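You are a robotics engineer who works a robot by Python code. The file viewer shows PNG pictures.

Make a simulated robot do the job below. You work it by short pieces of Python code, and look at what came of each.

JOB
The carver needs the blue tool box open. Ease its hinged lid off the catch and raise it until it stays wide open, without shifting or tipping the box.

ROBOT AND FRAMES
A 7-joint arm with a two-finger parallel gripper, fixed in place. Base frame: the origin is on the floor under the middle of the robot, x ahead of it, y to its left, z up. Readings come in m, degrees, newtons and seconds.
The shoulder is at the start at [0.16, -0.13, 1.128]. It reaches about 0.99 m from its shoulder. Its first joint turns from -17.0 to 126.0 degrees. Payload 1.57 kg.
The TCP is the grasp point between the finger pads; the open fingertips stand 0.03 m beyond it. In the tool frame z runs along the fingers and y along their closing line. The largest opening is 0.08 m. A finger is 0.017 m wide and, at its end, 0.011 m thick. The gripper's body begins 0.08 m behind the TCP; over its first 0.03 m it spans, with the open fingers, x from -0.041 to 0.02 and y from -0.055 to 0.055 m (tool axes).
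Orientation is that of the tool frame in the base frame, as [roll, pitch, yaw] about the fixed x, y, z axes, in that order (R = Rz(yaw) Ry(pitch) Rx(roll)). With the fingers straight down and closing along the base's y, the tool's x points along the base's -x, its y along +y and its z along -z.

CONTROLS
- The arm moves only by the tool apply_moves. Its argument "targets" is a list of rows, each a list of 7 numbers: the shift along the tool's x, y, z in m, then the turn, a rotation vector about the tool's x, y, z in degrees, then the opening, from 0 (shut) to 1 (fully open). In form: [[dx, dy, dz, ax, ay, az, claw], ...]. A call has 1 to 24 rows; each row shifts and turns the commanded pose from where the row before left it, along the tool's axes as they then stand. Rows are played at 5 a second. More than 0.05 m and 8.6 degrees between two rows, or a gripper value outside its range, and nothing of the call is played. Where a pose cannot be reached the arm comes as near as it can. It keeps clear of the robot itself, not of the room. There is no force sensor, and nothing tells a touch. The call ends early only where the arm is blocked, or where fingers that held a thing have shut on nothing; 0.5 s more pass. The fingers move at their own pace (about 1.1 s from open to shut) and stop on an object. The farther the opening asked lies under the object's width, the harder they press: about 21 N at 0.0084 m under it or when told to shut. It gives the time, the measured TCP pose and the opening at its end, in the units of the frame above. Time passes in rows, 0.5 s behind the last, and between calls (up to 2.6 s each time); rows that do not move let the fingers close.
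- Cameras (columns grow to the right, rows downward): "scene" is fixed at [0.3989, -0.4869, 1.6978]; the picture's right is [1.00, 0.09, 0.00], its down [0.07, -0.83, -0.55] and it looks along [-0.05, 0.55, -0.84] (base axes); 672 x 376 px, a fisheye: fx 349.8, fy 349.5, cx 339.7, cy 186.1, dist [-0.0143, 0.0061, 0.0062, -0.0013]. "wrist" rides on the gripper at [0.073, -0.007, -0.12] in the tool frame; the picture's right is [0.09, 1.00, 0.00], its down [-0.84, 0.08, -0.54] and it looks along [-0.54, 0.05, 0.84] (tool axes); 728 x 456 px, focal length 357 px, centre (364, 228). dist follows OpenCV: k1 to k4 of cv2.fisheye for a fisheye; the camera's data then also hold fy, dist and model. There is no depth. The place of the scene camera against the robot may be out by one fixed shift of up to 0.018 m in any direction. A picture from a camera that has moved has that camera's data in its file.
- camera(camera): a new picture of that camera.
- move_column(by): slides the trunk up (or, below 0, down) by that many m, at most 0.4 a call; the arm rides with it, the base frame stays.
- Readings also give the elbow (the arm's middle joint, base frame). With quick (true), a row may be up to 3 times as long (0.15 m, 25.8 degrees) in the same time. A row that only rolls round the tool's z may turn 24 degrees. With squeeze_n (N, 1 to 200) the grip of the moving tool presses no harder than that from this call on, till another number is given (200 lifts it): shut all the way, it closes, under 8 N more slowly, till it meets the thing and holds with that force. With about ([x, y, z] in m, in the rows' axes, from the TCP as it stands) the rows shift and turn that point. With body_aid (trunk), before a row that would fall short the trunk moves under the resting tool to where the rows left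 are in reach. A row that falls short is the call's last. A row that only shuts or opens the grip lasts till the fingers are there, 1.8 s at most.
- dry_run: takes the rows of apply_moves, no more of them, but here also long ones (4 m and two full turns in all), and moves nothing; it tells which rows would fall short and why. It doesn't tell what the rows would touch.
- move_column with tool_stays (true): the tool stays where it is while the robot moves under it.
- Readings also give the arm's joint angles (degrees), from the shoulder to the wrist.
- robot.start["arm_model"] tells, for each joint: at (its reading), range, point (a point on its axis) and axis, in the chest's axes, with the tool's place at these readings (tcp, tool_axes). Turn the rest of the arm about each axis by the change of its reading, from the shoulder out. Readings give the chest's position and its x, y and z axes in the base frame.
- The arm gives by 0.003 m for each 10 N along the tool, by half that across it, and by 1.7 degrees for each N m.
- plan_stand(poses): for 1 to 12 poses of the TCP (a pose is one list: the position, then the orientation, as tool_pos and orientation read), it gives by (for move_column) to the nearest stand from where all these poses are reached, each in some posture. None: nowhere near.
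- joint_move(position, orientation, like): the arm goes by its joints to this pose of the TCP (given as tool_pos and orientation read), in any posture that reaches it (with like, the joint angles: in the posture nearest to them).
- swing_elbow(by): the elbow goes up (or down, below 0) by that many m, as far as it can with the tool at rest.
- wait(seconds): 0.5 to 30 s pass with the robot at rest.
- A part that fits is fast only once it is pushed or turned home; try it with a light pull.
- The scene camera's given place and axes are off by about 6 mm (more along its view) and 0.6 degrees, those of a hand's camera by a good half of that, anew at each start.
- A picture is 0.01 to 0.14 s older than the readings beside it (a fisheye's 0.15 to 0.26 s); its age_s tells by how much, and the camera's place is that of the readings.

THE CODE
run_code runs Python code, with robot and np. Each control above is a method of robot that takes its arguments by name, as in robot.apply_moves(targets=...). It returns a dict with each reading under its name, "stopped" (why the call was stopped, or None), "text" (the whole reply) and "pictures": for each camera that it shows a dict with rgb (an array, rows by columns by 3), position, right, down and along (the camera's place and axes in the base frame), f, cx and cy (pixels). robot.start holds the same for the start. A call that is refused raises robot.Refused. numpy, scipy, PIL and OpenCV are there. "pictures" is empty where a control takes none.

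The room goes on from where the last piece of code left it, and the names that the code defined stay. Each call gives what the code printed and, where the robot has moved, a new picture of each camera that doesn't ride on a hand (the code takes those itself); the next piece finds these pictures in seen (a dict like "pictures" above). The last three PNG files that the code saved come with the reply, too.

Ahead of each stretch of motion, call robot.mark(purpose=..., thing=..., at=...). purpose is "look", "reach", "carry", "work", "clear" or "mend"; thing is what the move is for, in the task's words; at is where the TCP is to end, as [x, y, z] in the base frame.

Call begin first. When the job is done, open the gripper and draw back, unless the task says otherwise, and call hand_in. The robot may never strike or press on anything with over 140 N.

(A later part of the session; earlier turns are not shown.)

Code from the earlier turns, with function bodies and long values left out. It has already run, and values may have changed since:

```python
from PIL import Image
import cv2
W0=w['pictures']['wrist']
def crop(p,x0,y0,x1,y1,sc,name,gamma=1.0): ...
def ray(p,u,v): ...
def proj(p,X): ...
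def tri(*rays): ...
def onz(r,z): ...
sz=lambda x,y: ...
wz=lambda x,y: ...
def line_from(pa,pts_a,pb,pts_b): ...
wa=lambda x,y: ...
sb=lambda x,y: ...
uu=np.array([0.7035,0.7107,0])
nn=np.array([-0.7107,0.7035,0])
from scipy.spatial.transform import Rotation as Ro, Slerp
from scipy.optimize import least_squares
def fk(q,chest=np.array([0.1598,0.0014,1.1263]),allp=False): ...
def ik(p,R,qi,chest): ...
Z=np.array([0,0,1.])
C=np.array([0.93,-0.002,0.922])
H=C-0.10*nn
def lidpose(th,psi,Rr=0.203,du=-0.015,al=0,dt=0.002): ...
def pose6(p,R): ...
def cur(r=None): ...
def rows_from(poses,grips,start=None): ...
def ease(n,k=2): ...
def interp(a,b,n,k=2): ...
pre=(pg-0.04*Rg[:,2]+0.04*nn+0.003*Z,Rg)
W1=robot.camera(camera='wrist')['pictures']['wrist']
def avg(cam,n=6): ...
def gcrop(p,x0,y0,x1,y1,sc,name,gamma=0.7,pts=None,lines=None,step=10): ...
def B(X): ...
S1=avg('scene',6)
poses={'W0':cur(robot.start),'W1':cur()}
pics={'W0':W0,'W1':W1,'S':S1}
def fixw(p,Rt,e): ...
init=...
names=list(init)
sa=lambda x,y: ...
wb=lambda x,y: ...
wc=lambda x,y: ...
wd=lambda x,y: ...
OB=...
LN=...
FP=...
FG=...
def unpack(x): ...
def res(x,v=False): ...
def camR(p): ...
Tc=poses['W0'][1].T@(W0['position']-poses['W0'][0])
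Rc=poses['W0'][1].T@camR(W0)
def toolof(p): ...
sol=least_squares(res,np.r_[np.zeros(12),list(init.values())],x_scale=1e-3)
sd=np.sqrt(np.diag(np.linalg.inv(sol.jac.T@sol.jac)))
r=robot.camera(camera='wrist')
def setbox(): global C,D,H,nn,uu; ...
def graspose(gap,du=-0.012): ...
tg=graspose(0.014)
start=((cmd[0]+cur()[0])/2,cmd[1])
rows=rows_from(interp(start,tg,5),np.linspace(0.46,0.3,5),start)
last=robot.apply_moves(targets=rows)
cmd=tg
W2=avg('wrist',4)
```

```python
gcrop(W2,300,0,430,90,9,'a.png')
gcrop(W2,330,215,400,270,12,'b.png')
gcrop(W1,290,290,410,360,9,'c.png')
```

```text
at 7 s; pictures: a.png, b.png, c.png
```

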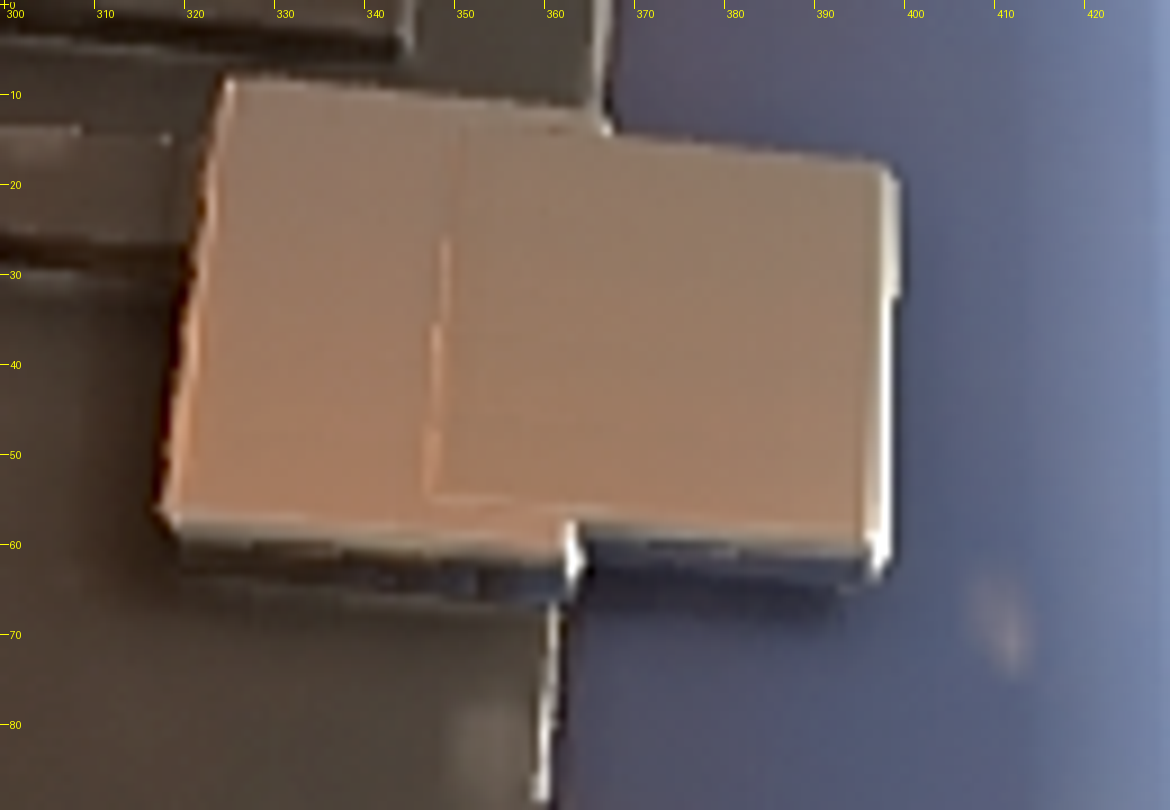

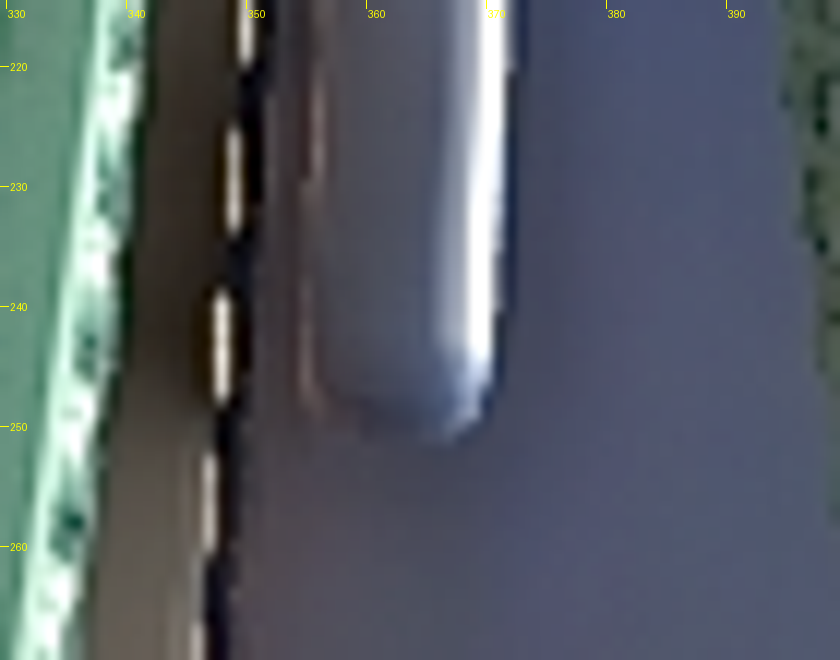

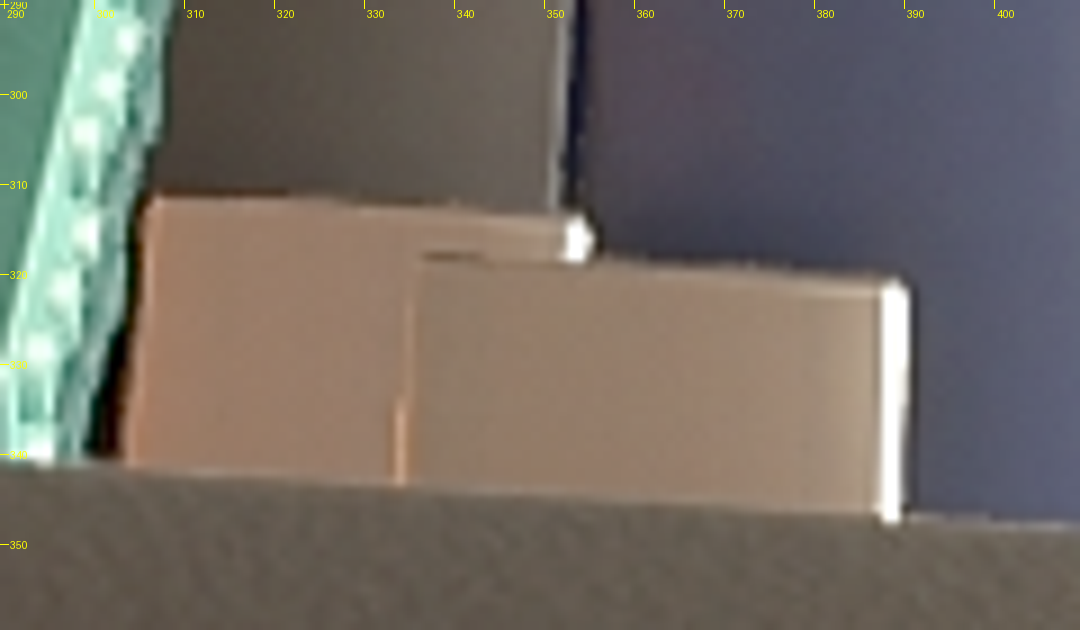

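```python
pics['W2']=W2
# best guesses of the true tool poses
poses={'W0':cur(robot.start),'W1':(np.array([0.7466,0.0839,0.9248]),toolof(W1)[1]),'W2':(np.array([0.8037,0.0699,0.9314]),Ro.from_euler('xyz',[89.93,-0.1,99.82],degrees=True).as_matrix())}
OB=[o for o in OB if not(o[0]=='W1' and o[1] in('(-la,ln,lz0)','(-lc,ln,lz1)','(-ul,nl,zl)'))]
OB+=[('W1','(-la,ln,lz0)',(306.3,311.3)),('W1','(-lc,ln,lz1)',(389.7,321)),('W1','(-ul,nl,zl)',(369,228.5)),
('W2','(la,ln,lz0)',(318,57)),('W2','(lb,ln,lz0)',(324.7,8.3)),('W2','(ld,ln,lz1)',(398.7,18.3)),('W2','(lc,ln,lz1)',(397.5,59.5)),('W2','(-ul,nl,zl)',(362.7,245.5)),('W2','(ul,nl,zl)',(368.7,133.8))]
LN+=[('W2',(360,84)),('W2',(348.5,244)),('W2',(356.5,134))]
FG+=[('W2',(.0085,-.0119,.03),(344.5,168.5),.5),('W2',(.0085,.0119,.03),(397.7,173.3),.5),('W2',(-.0085,.0119,.03),(392.7,203.5),1)]
FP+=[[('W1',(405.7,92)),('W2',(411.3,69.5))],[('W1',(142,240)),('W2',(43,267)),('W0',(308.5,160.5))]]
WK=['W0','W1','W2']
def wcam(p,R,e,pic=None):
    Rk=R@Ro.from_rotvec(e[3:6]).as_matrix()@Rc
    return dict(position=p+R@(Tc+e[:3]),right=Rk[:,0],down=Rk[:,1],along=Rk[:,2],f=357.4,cx=363.5,cy=227.5,rgb=None if pic is None else pic['rgb'])
def unpack(x,tp=False):
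    d=dict(zip(names,x[12:]));y=x[12+len(names):].reshape(-1,6)
    T={k:(poses[k][0]+y[i,:3],Ro.from_rotvec(y[i,3:]).as_matrix()@poses[k][1]) for i,k in enumerate(WK)}
    cams={k:wcam(*T[k],x[:6],pics[k]) for k in WK};cams['S']=fixw(S1,np.eye(3),x[6:12])
    Rb=Ro.from_euler('z',d['yaw']).as_matrix();o=(d,cams,Rb,np.array([d['cx'],d['cy'],0]))
    return o+(T,) if tp else o
def res(x,v=False):
    d,cams,Rb,c,T=unpack(x,True);r=[]
    for k,e,uv in OB:
        q=proj(cams[k],Rb@np.array(eval(e,{},d))+c)[0]-uv;r+=list(q/.5)
        if v and k in('W1','W2'):print(k,e,q.round(1))
    for k,uv in LN:
        a,b=proj(cams[k],[Rb@[-.03,d['nw'],d['zs']]+c,Rb@[.1,d['nw'],d['zs']]+c]);t=(b-a)/np.linalg.norm(b-a);q=(np.array(uv)-a)@[-t[1],t[0]];r.append(q/.5)
    for f in FP:
        X,_=tri(*[ray(cams[k],*uv) for k,uv in f])
        for k,uv in f:r+=list((proj(cams[k],X)[0]-uv)/1.)
    for k,X,uv,s in FG:
        q=proj(cams[k],T[k][0]+T[k][1]@X)[0]-uv;r+=list(q/s/1.5)
        if v:print(k,X,q.round(1))
    y=x[12+len(names):].reshape(-1,6)
    return np.r_[r,x[:3]/.003,x[3:6]/.006,x[6:9]/.01,x[9:12]/.01,(y[:,:3]/.0005).ravel(),(y[:,3:]/.001).ravel(),(d['ln']-d['nw']-.0067)/.0007]
sol=least_squares(res,np.r_[sol.x[:12+len(names)],np.zeros(18)],x_scale=1e-3)
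res(sol.x,True);cov=np.linalg.inv(sol.jac.T@sol.jac);sd=np.sqrt(np.diag(cov))
print(sol.x[:12]);print({k:(round(a,4),round(b,4)) for k,a,b in zip(names,sol.x[12:].tolist(),sd[12:].tolist())})
def gap(x):
    d,cams,Rb,c,T=unpack(x,True);X=Rb.T@(T['W2'][0]+T['W2'][1]@[-.0085,0,.03]-c);return X-[0,d['nw'],d['zl']]
J=np.array([(gap(sol.x+1e-6*e)-gap(sol.x))/1e-6 for e in np.eye(len(sol.x))]).T
print(gap(sol.x),np.sqrt(np.diag(J@cov@J.T)),sol.x[-18:])
```

```text
W1 (la,ln,lz0) [-0.1 -0.9]
W1 (lb,ln,lz0) [-0.2 -0.1]
W1 (ld,ln,lz1) [0. 0.]
W1 (lc,ln,lz1) [0.8 0.8]
W1 (ul,nl,zl) [0.3 0.1]
W1 (-la,ln,lz0) [ 0.5 -0.9]
W1 (-lc,ln,lz1) [-0.1  0.6]
W1 (-ul,nl,zl) [-0.3  0.1]
W2 (la,ln,lz0) [-0.1 -0.4]
W2 (lb,ln,lz0) [-0.2 -0.4]
W2 (ld,ln,lz1) [-0.5  0. ]
W2 (lc,ln,lz1) [-0.2  0.3]
W2 (-ul,nl,zl) [-0.1  0.1]
W2 (ul,nl,zl) [0.3 0.6]
W0 (0.0085, -0.04015, 0.03) [0.2 0.1]
W0 (0.0085, 0.04015, 0.03) [ 0.8 -0.9]
W0 (-0.0085, -0.04015, 0.03) [-0.5  2. ]
W0 (-0.0085, 0.04015, 0.03) [0. 1.]
W1 (0.0085, -0.01995, 0.03) [0.8 0.7]
W1 (0.0085, 0.01995, 0.03) [-0.3 -0.9]
W1 (-0.0085, -0.01995, 0.03) [-1.4  1.8]
W1 (-0.0085, 0.01995, 0.03) [-0.5  0.7]
W2 (0.0085, -0.0119, 0.03) [ 0.7 -0.1]
W2 (0.0085, 0.0119, 0.03) [-1.4 -0.6]
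W2 (-0.0085, 0.0119, 0.03) [-1.1  1. ]
[ 0.0029 -0.0012 -0.0037  0.0068 -0.0057  0.0048  0.0003  0.0098 -0.0026
  0.0008  0.0032 -0.0154]
{'cx': (0.9296, 0.0014), 'cy': (-0.0082, 0.001), 'yaw': (0.78, 0.0025), 'ui': (0.1023, 0.0008), 'uo': (0.1775, 0.0006), 'np_': (0.0623, 0.0004), 'zt': (0.9803, 0.0016), 'zs': (0.9233, 0.0004), 'nw': (0.1027, 0.0013), 'ul': (0.0336, 0.0002), 'nl': (0.1088, 0.0013), 'zl': (0.9303, 0.0004), 'la': (0.0892, 0.0004), 'lb': (0.133, 0.0006), 'lc': (0.0927, 0.0004), 'ld': (0.1302, 0.0006), 'ln': (0.1084, 0.0013), 'lz0': (0.8956, 0.0005), 'lz1': (0.9456, 0.0004)}
[-0.0151  0.0173  0.0006] [0.0005 0.001  0.0002] [ 0.0001  0.      0.0001  0.     -0.0005 -0.0001  0.0001  0.0001  0.0004
  0.0003 -0.0003  0.0003 -0.0002 -0.0002 -0.0005 -0.      0.0004  0.0001]
at 7 s; pictures: none, as the robot has not moved
```

```python
setbox();E=sol.x[:6].copy();ES=sol.x[6:12].copy()
now=unpack(sol.x,True)[4]['W2']
S2=avg('scene',4)
tg=(now[0]-0.017*nn+0.003*uu-0.0008*Z,now[1])
rows=rows_from(interp(now,tg,4),[0.3]*4,now)+[[0,0,0,0,0,0,0.3],[0,0,0,0,0,0,0.0]]
robot.mark(purpose='reach',thing="lip of the blue tool box's lid",at=[float(v) for v in tg[0]])
last=robot.apply_moves(targets=rows);print(last['text']);cmd=tg;print(pose6(*cmd))
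W3=avg('wrist',4);print(pose6(*toolof(W3)))
S3=avg('scene',4)
crop(W3,0,0,728,456,2,'a.png',0.8)
gcrop(W3,310,100,430,260,7,'b.png')
```

```text
time: 8.6
tool_pos: [0.8153, 0.0615, 0.9301]
orientation: [90.2, -0.2, 100.2]
gripper_width: 0.0077
joint angles: [3.0, 67.0, 26.8, 110.5, -1.7, -84.1, 65.9]
elbow: [0.5477, -0.1327, 1.2517]
joints allow a turn about the tool's z of: [160.0, -250.0]
trunk travel left (down, up): [-0.703, 0.087]
chest position: [0.1599, 0.0014, 1.1259]
chest axes: [[1.0, 0.0, -0.0006], [0.0, 1.0, -0.0004], [0.0006, 0.0004, 1.0]]
[0.8175882961008138, 0.0597439020310212, 0.9301084936132916, 89.95570882560983, -0.10242887802050464, 99.82593036721464]
[0.8148128697898677, 0.0615169474330487, 0.9305050411294183, 90.3091803753738, -0.2015607867254272, 99.97177875220997]
at 9 s; pictures: scene, a.png, b.png
```

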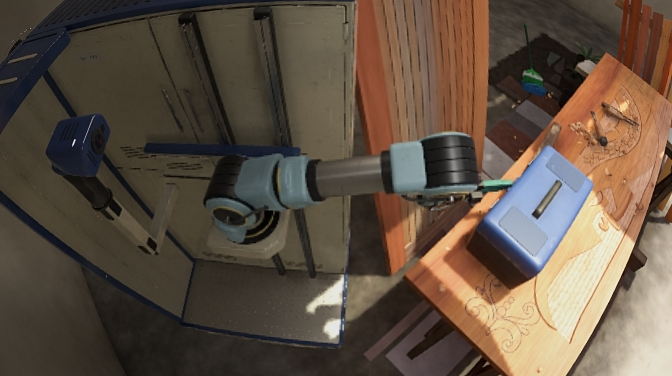

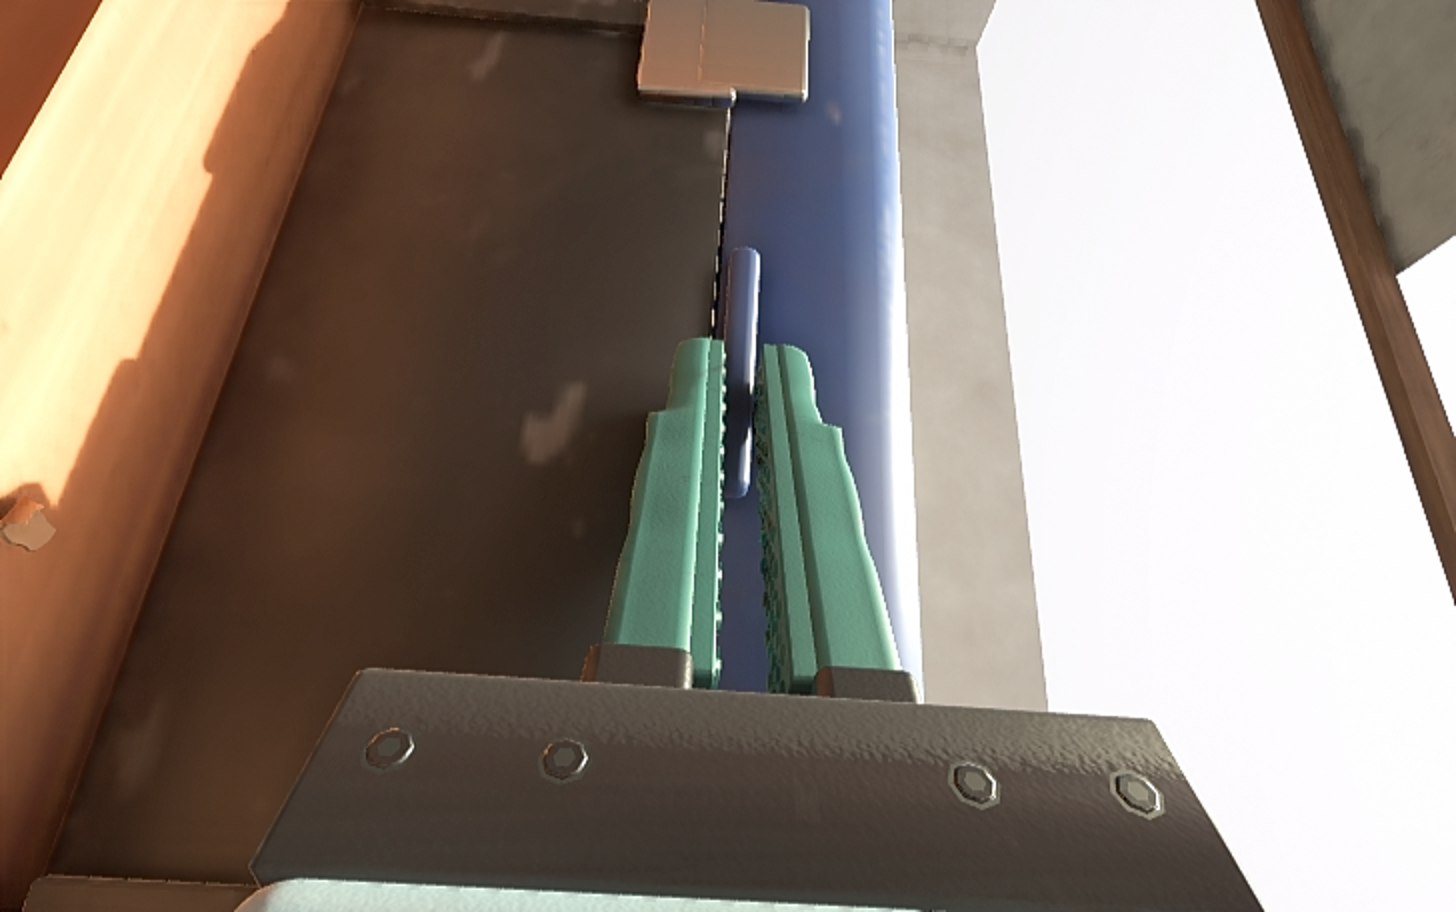

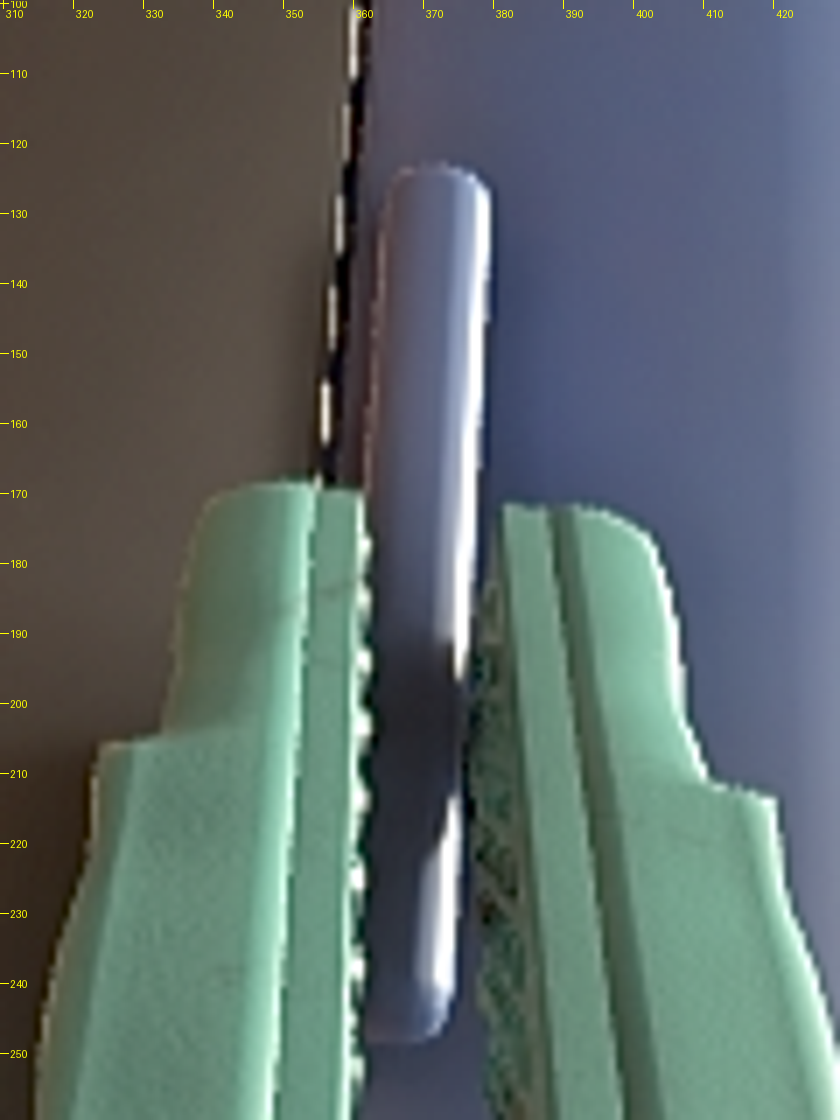

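```python
def shift(a,b,x0,y0,x1,y1,mask=None):
    A=cv2.cvtColor(a['rgb'],cv2.COLOR_RGB2GRAY).astype(np.float32);Bb=cv2.cvtColor(b['rgb'],cv2.COLOR_RGB2GRAY).astype(np.float32)
    w=np.array([[1,0,x0],[0,1,y0]],np.float32)
    cc,w=cv2.findTransformECC(A[y0:y1,x0:x1],Bb,w,cv2.MOTION_TRANSLATION,(3,100,1e-6),None,1)
    return (w[:,2]-[x0,y0]).round(2),round(cc,3)
print('handle',shift(S2,S3,528,176,565,222),'corner',shift(S2,S3,503,278,525,293),'bench',shift(S2,S3,400,265,425,290))
def pnp(obs,g):
    def f(x):
        cam=wcam(g[0]+x[:3],Ro.from_rotvec(x[3:]).as_matrix()@g[1],E)
        return np.r_[np.concatenate([(proj(cam,X)[0]-uv)/.5 for X,uv in obs]),x[:3]/.01,x[3:]/.002]
    s=least_squares(f,np.zeros(6),x_scale=1e-3);return (g[0]+s.x[:3],Ro.from_rotvec(s.x[3:]).as_matrix()@g[1]),s.fun
BW=lambda e:(lambda v:np.array([C[0],C[1],0])+v[0]*uu+v[1]*nn+v[2]*Z)(eval(e,{},D))
obs=[]
for k,e,uv in OB:
    if k=='W2' and e not in('(lb,ln,lz0)','(ld,ln,lz1)'):
        pr=proj(wcam(*cur(),E),BW(e))[0];x,y=int(uv[0]),int(uv[1])
        T=W2['rgb'][y-7:y+8,x-4:x+10] if 'ul' in e else W2['rgb'][y-8:y+9,x-8:x+9]
        print(e,uv,pr)
gcrop(W3,300,0,430,90,9,'a.png',pts=[BW(e) for e in('(la,ln,lz0)','(lc,ln,lz1)','(ld,ln,lz1)')] and None)
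print('cmd corner',B(cmd[0]+cmd[1]@[-.0085,0,.03]),'meas',B(cur()[0]+cur()[1]@[-.0085,0,.03]),D['nw'],D['nl'])
```

```text
handle (array([0.28, 0.26]), 0.993) corner (array([0.38, 0.2 ]), 0.999) bench (array([-0.  ,  0.01]), 1.0)
(la,ln,lz0) (318, 57) [318.3496  41.8027]
(lc,ln,lz1) (397.5, 59.5) [402.6475  45.3902]
(-ul,nl,zl) (362.7, 245.5) [366.2335 241.2992]
(ul,nl,zl) (368.7, 133.8) [372.8045 122.965 ]
cmd corner [-0.0121  0.103   0.9301] meas [-0.0123  0.106   0.93  ] 0.10268598736531051 0.10877208710450452
at 9 s; pictures: a.png
```

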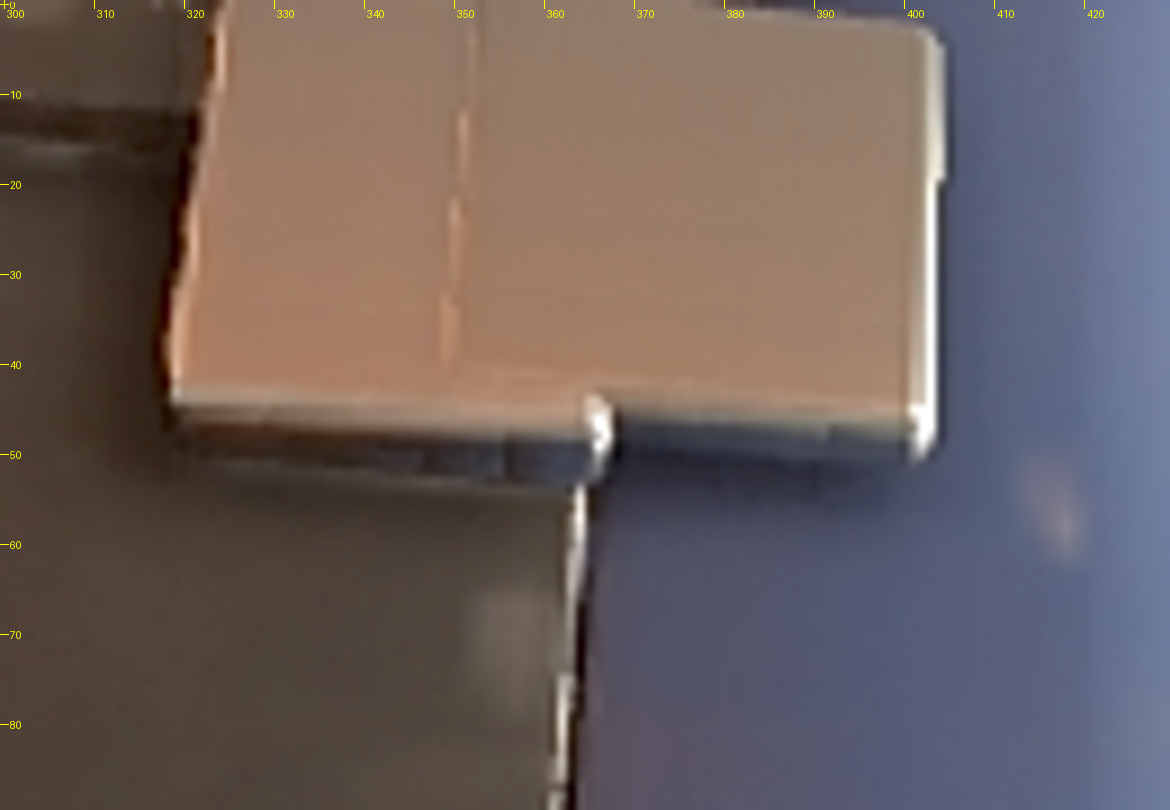

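```python
G0=(cmd[0]+0.002*nn,cmd[1])
Hh=np.array([C[0],C[1],0.9233])-0.103*nn
def arc(th,G=None,Hx=None):
    G=G or G0;Hx=Hh if Hx is None else Hx
    Rr=Ro.from_rotvec(uu*np.radians(th)).as_matrix();return Hx+Rr@(G[0]-Hx),Rr@G[1]
print(arc(5)[0]-G0[0])
ths=[0.3,0.9,1.6,2.4,3.2,4.0,4.6]
rows=rows_from([arc(t) for t in ths],[0]*len(ths),cmd)
robot.mark(purpose='work',thing="hinged lid of the blue tool box",at=[float(v) for v in arc(ths[-1])[0]])
last=robot.apply_moves(targets=rows);print(last['text']);cmd=arc(ths[-1]);print(pose6(*cmd))
W4=avg('wrist',4);print(pose6(*toolof(W4)))
S4=avg('scene',4)
crop(W4,0,0,728,456,2,'a.png',0.8)
gcrop(W4,310,100,430,260,7,'b.png')
gcrop(S4,460,130,610,300,6,'c.png',0.8)
print('corner',shift(S2,S4,503,278,525,293))
```

```text
[ 0.001  -0.001   0.0202]
time: 10.3
tool_pos: [0.8159, 0.0603, 0.9479]
orientation: [92.8, -4.0, 99.8]
gripper_width: 0.0076
joint angles: [4.9, 63.8, 29.3, 112.4, 0.3, -80.1, 67.8]
elbow: [0.5355, -0.144, 1.2754]
joints allow a turn about the tool's z of: [160.0, -260.0]
trunk travel left (down, up): [-0.703, 0.087]
chest position: [0.16, 0.0012, 1.1259]
chest axes: [[1.0, 0.0, -0.0006], [0.0, 1.0, -0.0003], [0.0006, 0.0003, 1.0]]
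[0.8170916006944878, 0.06024597826990814, 0.9487031075536198, 92.58942389247109, -3.875281074803267, 99.73446137925865]
[0.8160193172887941, 0.06202590378527312, 0.9494419763355784, 92.8252958249242, -3.876636922820938, 99.69906999922753]
corner (array([0.42, 0.35]), 0.998)
at 10 s; pictures: scene, a.png, b.png, c.png
```

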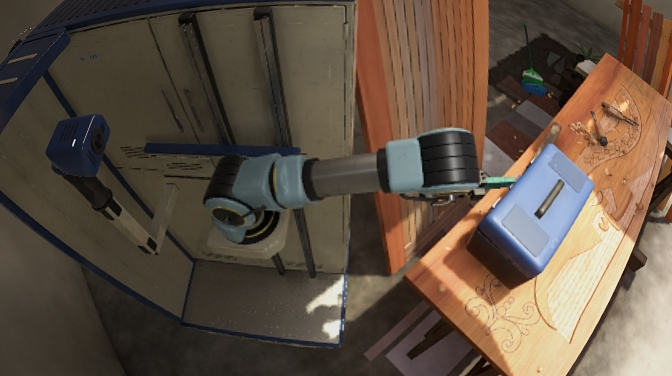

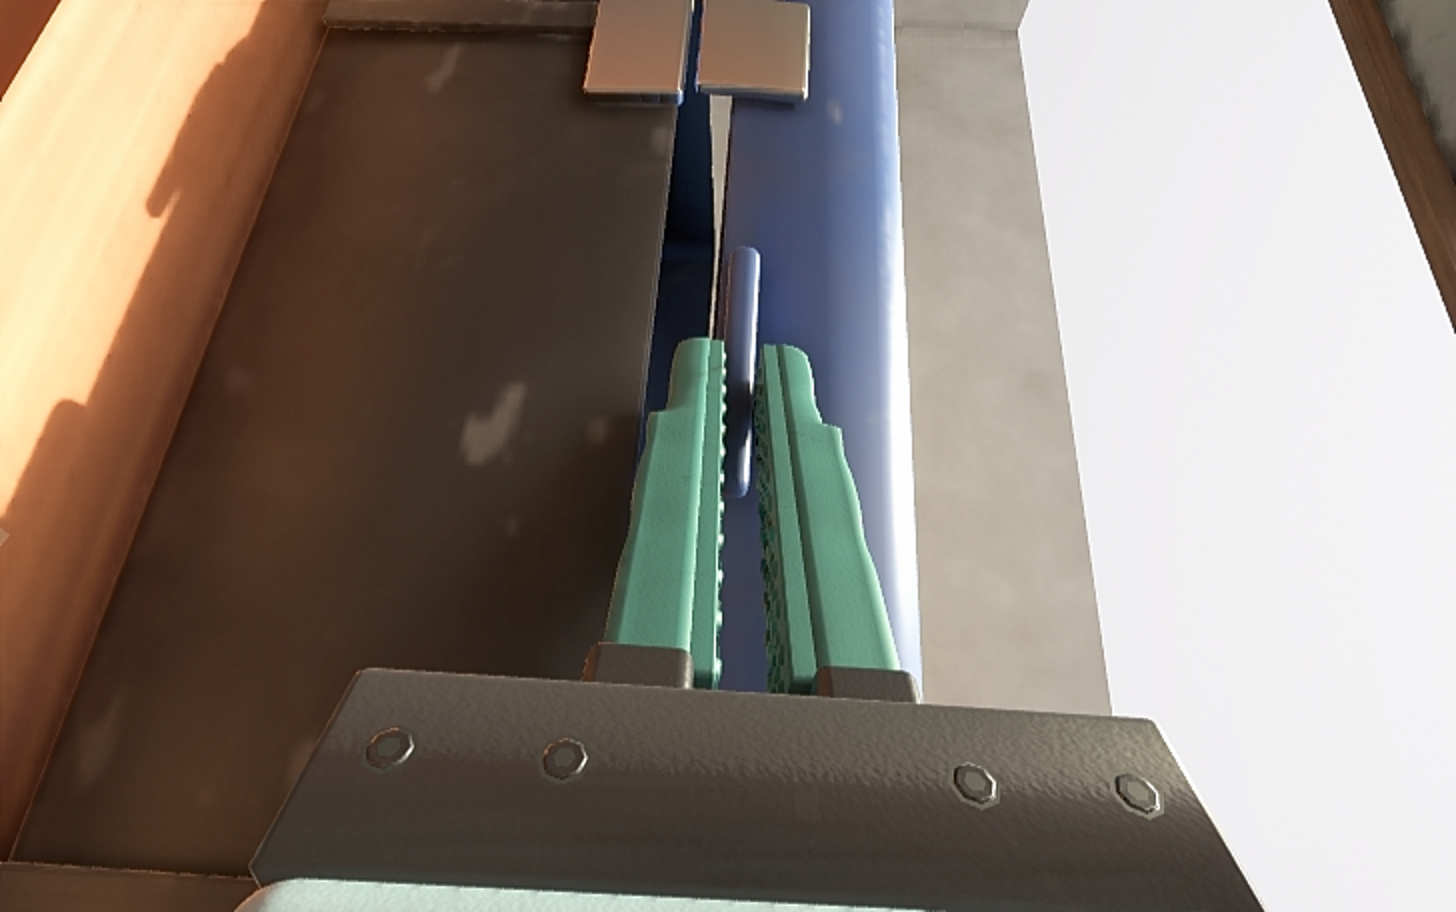

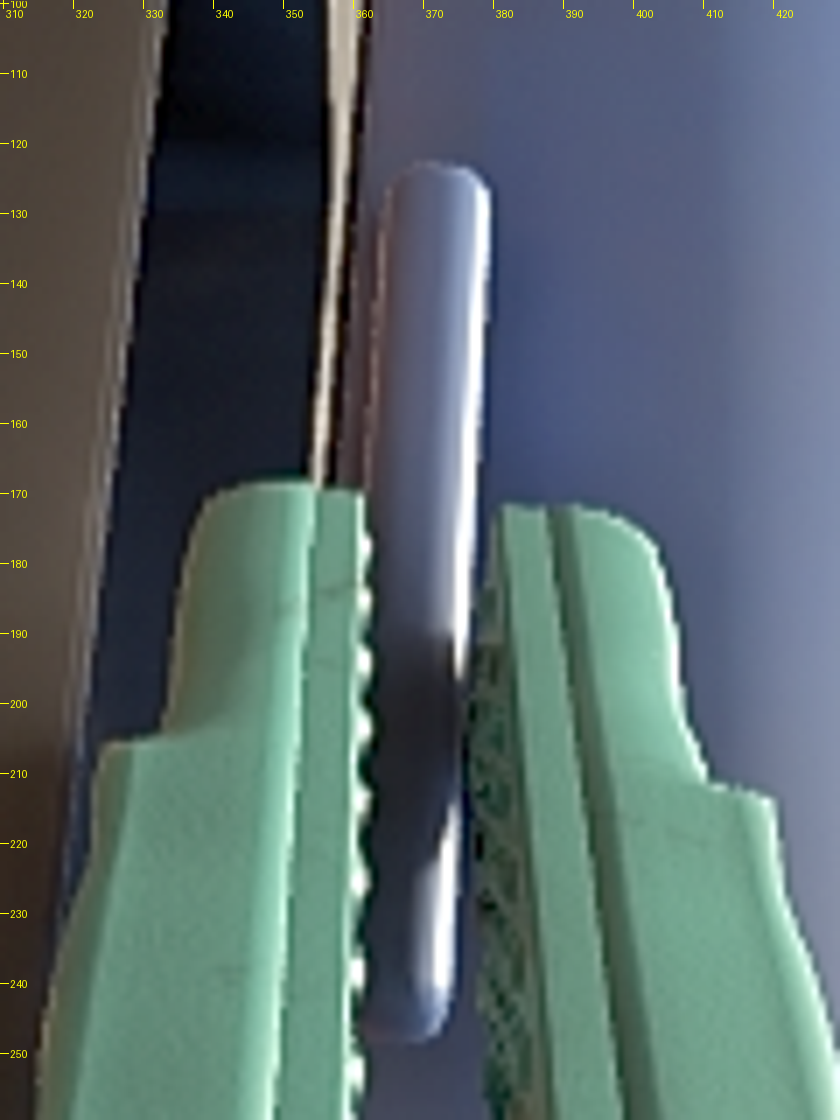

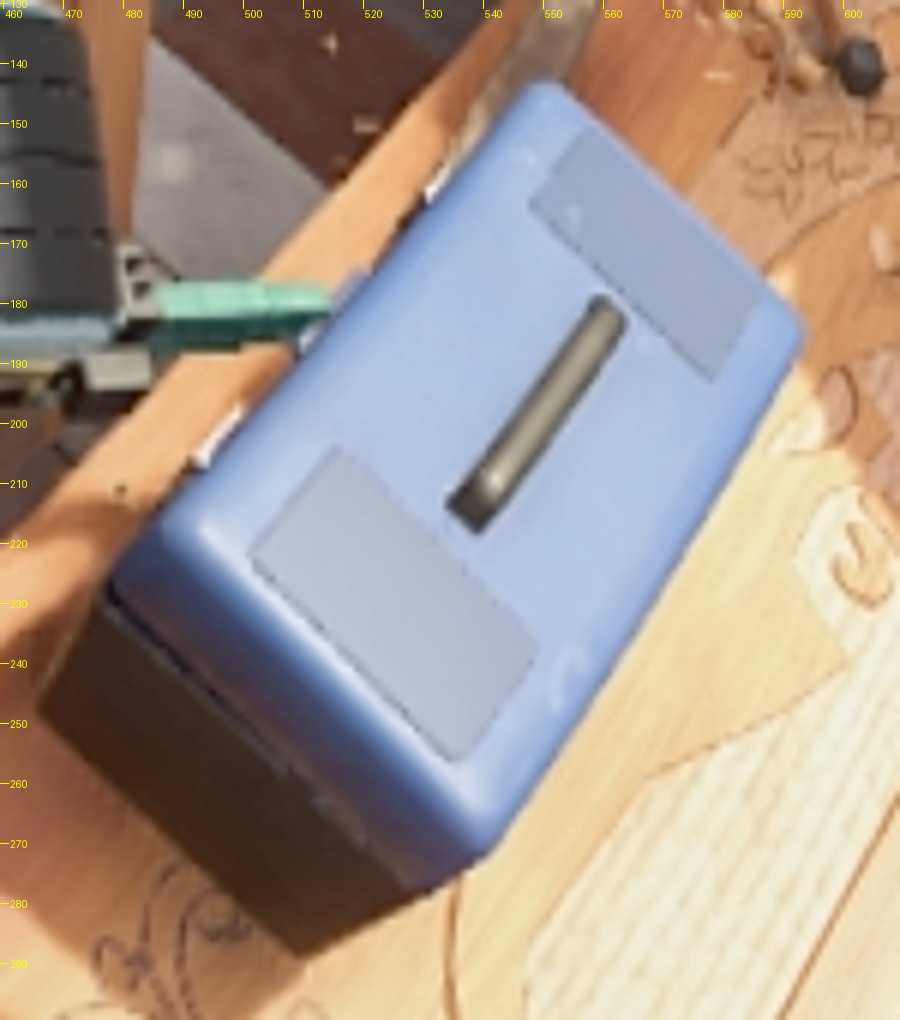

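```python
G0=(G0[0]+0.0005*nn,G0[1])
ths=np.arange(10,111,5)
print(robot.dry_run(targets=rows_from([arc(t) for t in ths],[0]*len(ths),cmd))['text'])
q=np.array(last['joint angles'])
for t in ths:
    p,R=arc(t);q,e1,e2=ik(p,R,q,np.array(last['chest position']));pts=fk(q,allp=True)[2];print(t,q.round(0),pts[3],pts[5],round(e1,4))
```

```text
would fall short: row 19, 20, 21 (row 19: the arm is stretched; short by 0.003 m and 1.0 degrees; no clear posture reaches the last pose from here; with body_aid the robot looks for a place from which the rows are in reach)
10 [  7.  60.  32. 114.   2. -74.  70.] [ 0.5247 -0.1553  1.2986] [0.5986 0.0185 0.993 ] 0.0
15 [ 10.  57.  35. 115.   4. -69.  73.] [ 0.5125 -0.1673  1.3205] [0.6038 0.0133 1.0236] 0.0
20 [ 12.  54.  37. 115.   6. -63.  75.] [ 0.4993 -0.1792  1.3403] [0.6109 0.0062 1.0535] 0.0
25 [ 15.  51.  39. 114.   8. -56.  78.] [ 0.4858 -0.1908  1.3577] [ 0.6197 -0.0028  1.0824] 0.0
30 [ 18.  48.  41. 113.  10. -49.  80.] [ 0.4726 -0.2019  1.3723] [ 0.6303 -0.0135  1.11  ] 0.0
35 [ 20.  46.  43. 111.  11. -42.  82.] [ 0.4606 -0.2124  1.3837] [ 0.6426 -0.0259  1.1363] 0.0
40 [ 23.  45.  45. 109.  13. -34.  84.] [ 0.4503 -0.2223  1.392 ] [ 0.6564 -0.0399  1.161 ] 0.0
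45 [ 25.  44.  46. 106.  15. -27.  86.] [ 0.4423 -0.231   1.3974] [ 0.6716 -0.0553  1.1838] 0.0
50 [ 27.  44.  47. 103.  17. -19.  87.] [ 0.4368 -0.2381  1.4003] [ 0.6883 -0.0721  1.2047] 0.0
55 [ 28.  43.  47.  98.  19. -11.  89.] [ 0.4339 -0.2428  1.4014] [ 0.7061 -0.0901  1.2234] 0.0
60 [28. 43. 46. 94. 21. -4. 91.] [ 0.4337 -0.2448  1.4007] [ 0.725  -0.1092  1.2398] 0.0
65 [28. 44. 44. 89. 23.  4. 93.] [ 0.4366 -0.2447  1.3978] [ 0.7448 -0.1293  1.2539] 0.0
70 [27. 45. 41. 83. 24. 12. 96.] [ 0.4426 -0.2441  1.3918] [ 0.7655 -0.1501  1.2654] 0.0
75 [26. 47. 39. 76. 24. 20. 99.] [ 0.4516 -0.2438  1.3819] [ 0.7867 -0.1716  1.2743] 0.0
80 [ 25.  49.  36.  69.  24.  28. 103.] [ 0.4635 -0.2439  1.3676] [ 0.8085 -0.1936  1.2805] 0.0
85 [ 23.  52.  34.  61.  24.  36. 107.] [ 0.478  -0.2437  1.3481] [ 0.8305 -0.2159  1.2841] 0.0
90 [ 22.  56.  33.  51.  24.  44. 112.] [ 0.4953 -0.2421  1.3219] [ 0.8526 -0.2383  1.2849] 0.0
95 [ 20.  62.  31.  38.  23.  54. 117.] [ 0.5163 -0.2361  1.2844] [ 0.8748 -0.2606  1.2829] 0.0
100 [ 15.  74.  30.  12.  21.  69. 125.] [ 0.5477 -0.2098  1.2064] [ 0.8927 -0.2815  1.277 ] 0.002
105 [ 15.  75.  29.  12.  25.  68. 127.] [ 0.5476 -0.2172  1.1991] [ 0.8923 -0.2955  1.2634] 0.0129
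110 [ 16.  76.  28.  12.  28.  67. 129.] [ 0.5473 -0.2241  1.1913] [ 0.8918 -0.3085  1.2487] 0.0237
at 10 s; pictures: scene
```

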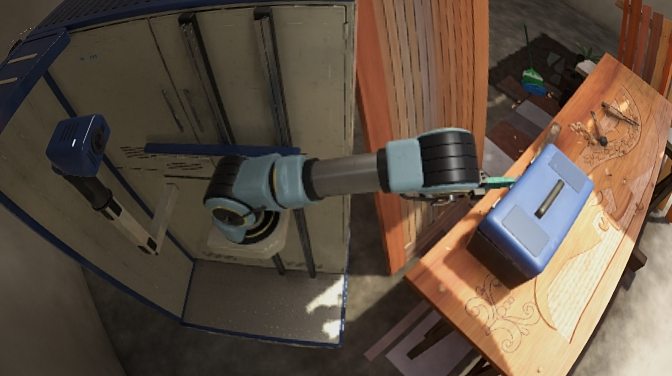

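```python
ths=4.6+(50-4.6)*ease(15)
rows=rows_from([arc(t) for t in ths],[0]*len(ths),cmd)
robot.mark(purpose='work',thing="hinged lid of the blue tool box",at=[float(v) for v in arc(ths[-1])[0]])
last=robot.apply_moves(targets=rows);print(last['text']);cmd=arc(ths[-1]);print(pose6(*cmd))
def rt(th):
    th=np.radians(th);return nn*np.cos(th)+Z*np.sin(th),-nn*np.sin(th)+Z*np.cos(th)
def report(th):
    W=avg('wrist',4);S=avg('scene',4);r,t=rt(th)
    for nm,(p,R) in(('read',cur()),('cam',toolof(W))):
        d=p-cmd[0];a=Ro.from_matrix(R@cmd[1].T).as_rotvec(degrees=True);print(nm,'dev u,r,t',np.round([d@uu,d@r,d@t],4),'rot',np.round([a@uu,a@r,a@t],2))
    crop(W,0,0,728,456,2,'a.png',0.8);gcrop(W,310,100,430,260,7,'b.png');gcrop(S,450,110,650,320,5,'c.png',0.8)
    try:print('corner',shift(S2,S,503,280,520,293),shift(S2,S,460,238,476,256),'lip',shift(W3,W,362,115,388,140),'latch',shift(W3,W,385,35,412,58))
    except Exception as e:print(e)
    return W,S
W5,S5=report(50)
```

```text
time: 13.6
tool_pos: [0.8778, -0.0016, 1.1077]
orientation: [124.5, -39.0, 87.7]
gripper_width: 0.0076
joint angles: [27.1, 43.2, 47.2, 102.6, 16.2, -18.5, 87.9]
elbow: [0.4359, -0.2409, 1.4041]
joints allow a turn about the tool's z of: [180.0, -340.0]
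trunk travel left (down, up): [-0.703, 0.087]
chest position: [0.1599, 0.0012, 1.1263]
chest axes: [[1.0, 0.0, -0.0006], [-0.0001, 1.0, -0.0002], [0.0006, 0.0002, 1.0]]
[0.8779400233321333, -0.0012616314059972628, 1.1058810344150867, 124.26770229623114, -39.02692388972413, 87.31176587138799]
read dev u,r,t [-0.0003  0.0013  0.0013] rot [0.11 0.5  0.23]
cam dev u,r,t [0.0004 0.0019 0.0023] rot [0.13 0.55 0.07]
corner (array([ 3.17, -2.18]), 0.911) (array([0.59, 0.58]), 0.986) lip (array([-1.34, -0.3 ]), 0.691) latch (array([-3.71, -1.58]), 0.655)
at 14 s; pictures: scene, a.png, b.png, c.png
```

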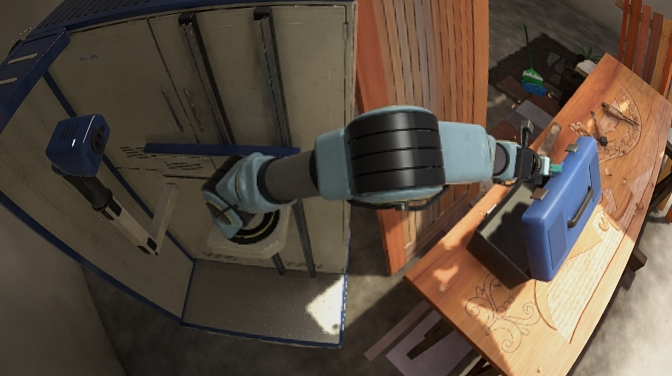

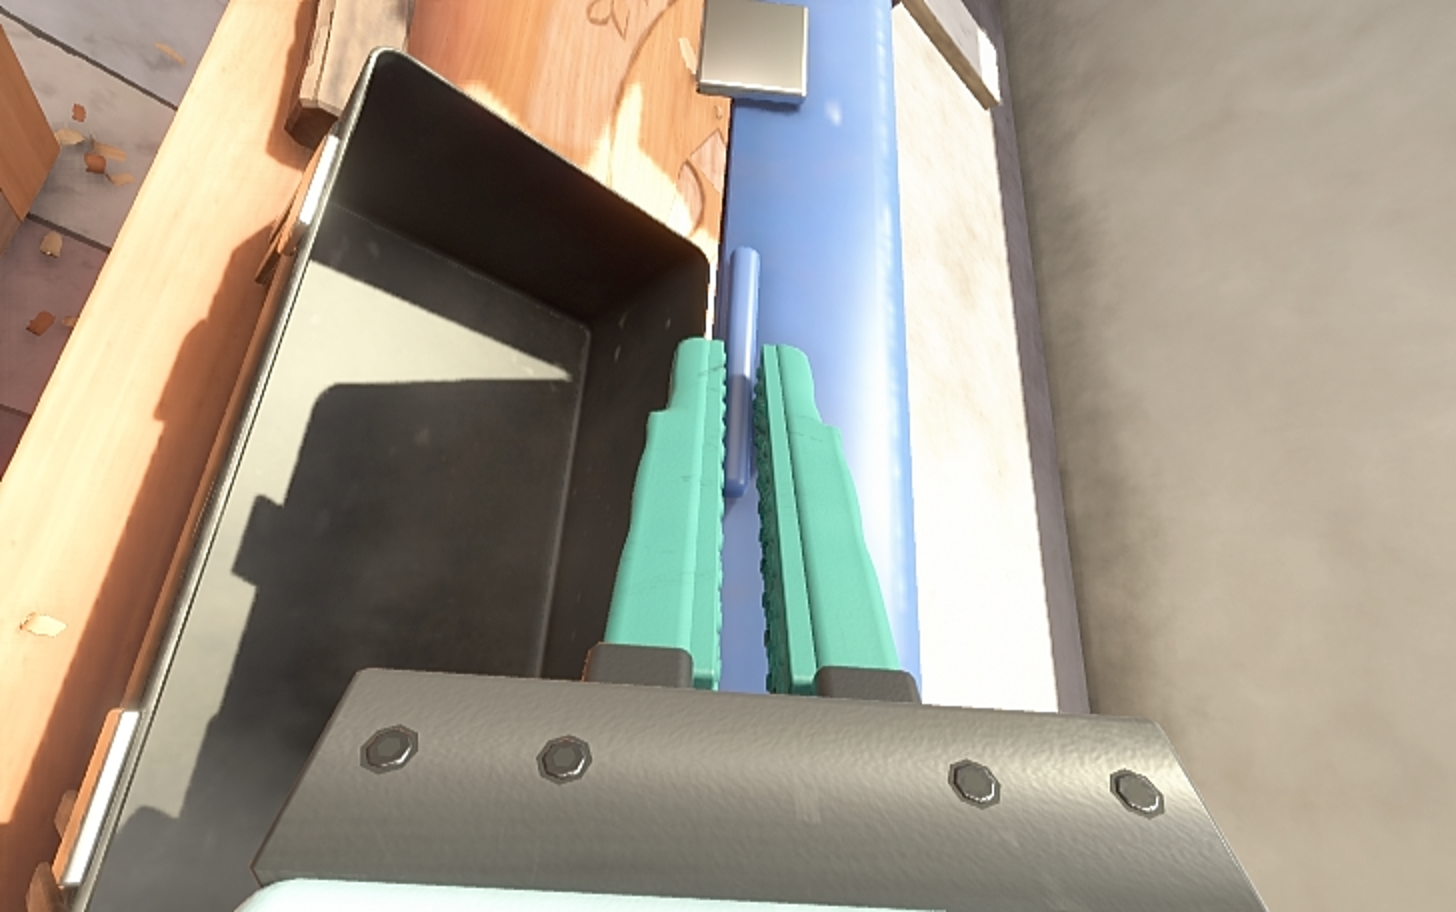

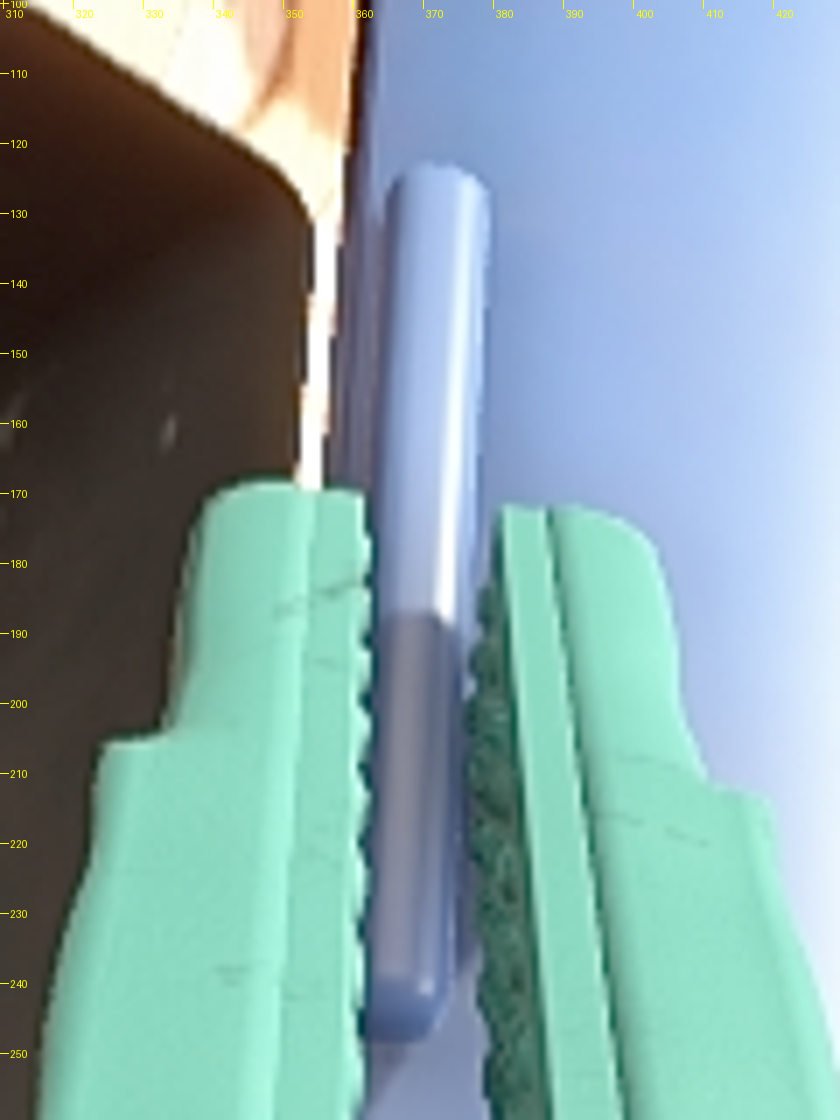

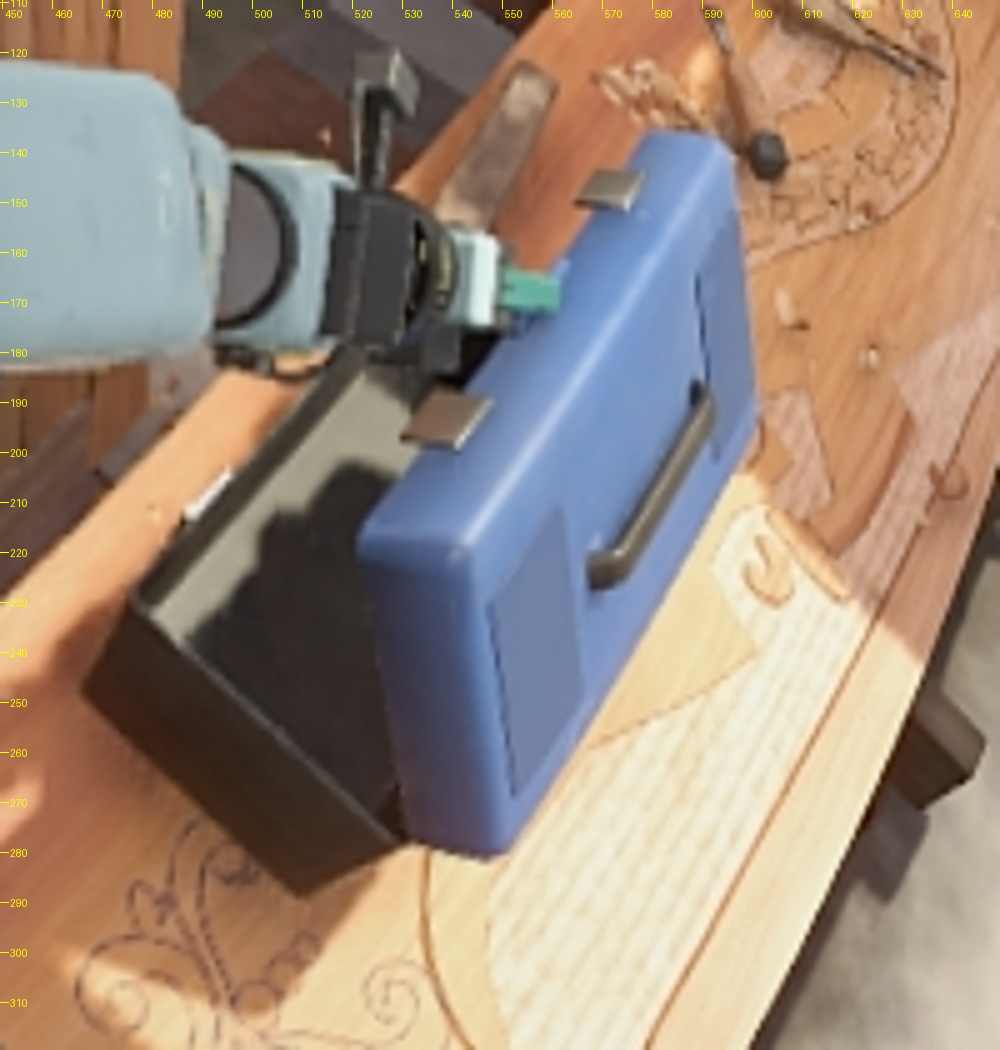

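```python
T5=((cur()[0]+toolof(W5)[0]+cur()[1]@[0,-.001,.001])/2,cur()[1]);c5=wcam(*T5,E,W5)
for uv in[(354.3,135),(352,165)]:print('back',B(onz(ray(c5,*uv),0.9225)))
rim=lambda n0,n1,L=0.197,z=0.9225:[np.array([C[0],C[1],z])+a*uu+b*nn for a,b in[(-L,n0),(L,n0),(L,n1),(-L,n1)]]
gcrop(c5,30,10,370,450,3,'a.png',0.8,lines=[rim(0.1027,-0.1027)[0:4]],step=20)
gcrop(c5,60,250,140,370,8,'b.png',0.8,lines=[rim(0.1027,-0.1027)[0:2]])
def side(a,b,x0,y0,x1,y1,sc,name):
    Image.fromarray(np.hstack([a['rgb'][y0:y1,x0:x1],b['rgb'][y0:y1,x0:x1]])).resize((2*(x1-x0)*sc,(y1-y0)*sc),Image.BICUBIC).save(name)
side(S2,S5,458,220,538,298,8,'c.png')
```

```text
back [ 0.1827 -0.0987  0.9225]
back [ 0.1398 -0.0991  0.9225]
at 14 s; pictures: a.png, b.png, c.png
```

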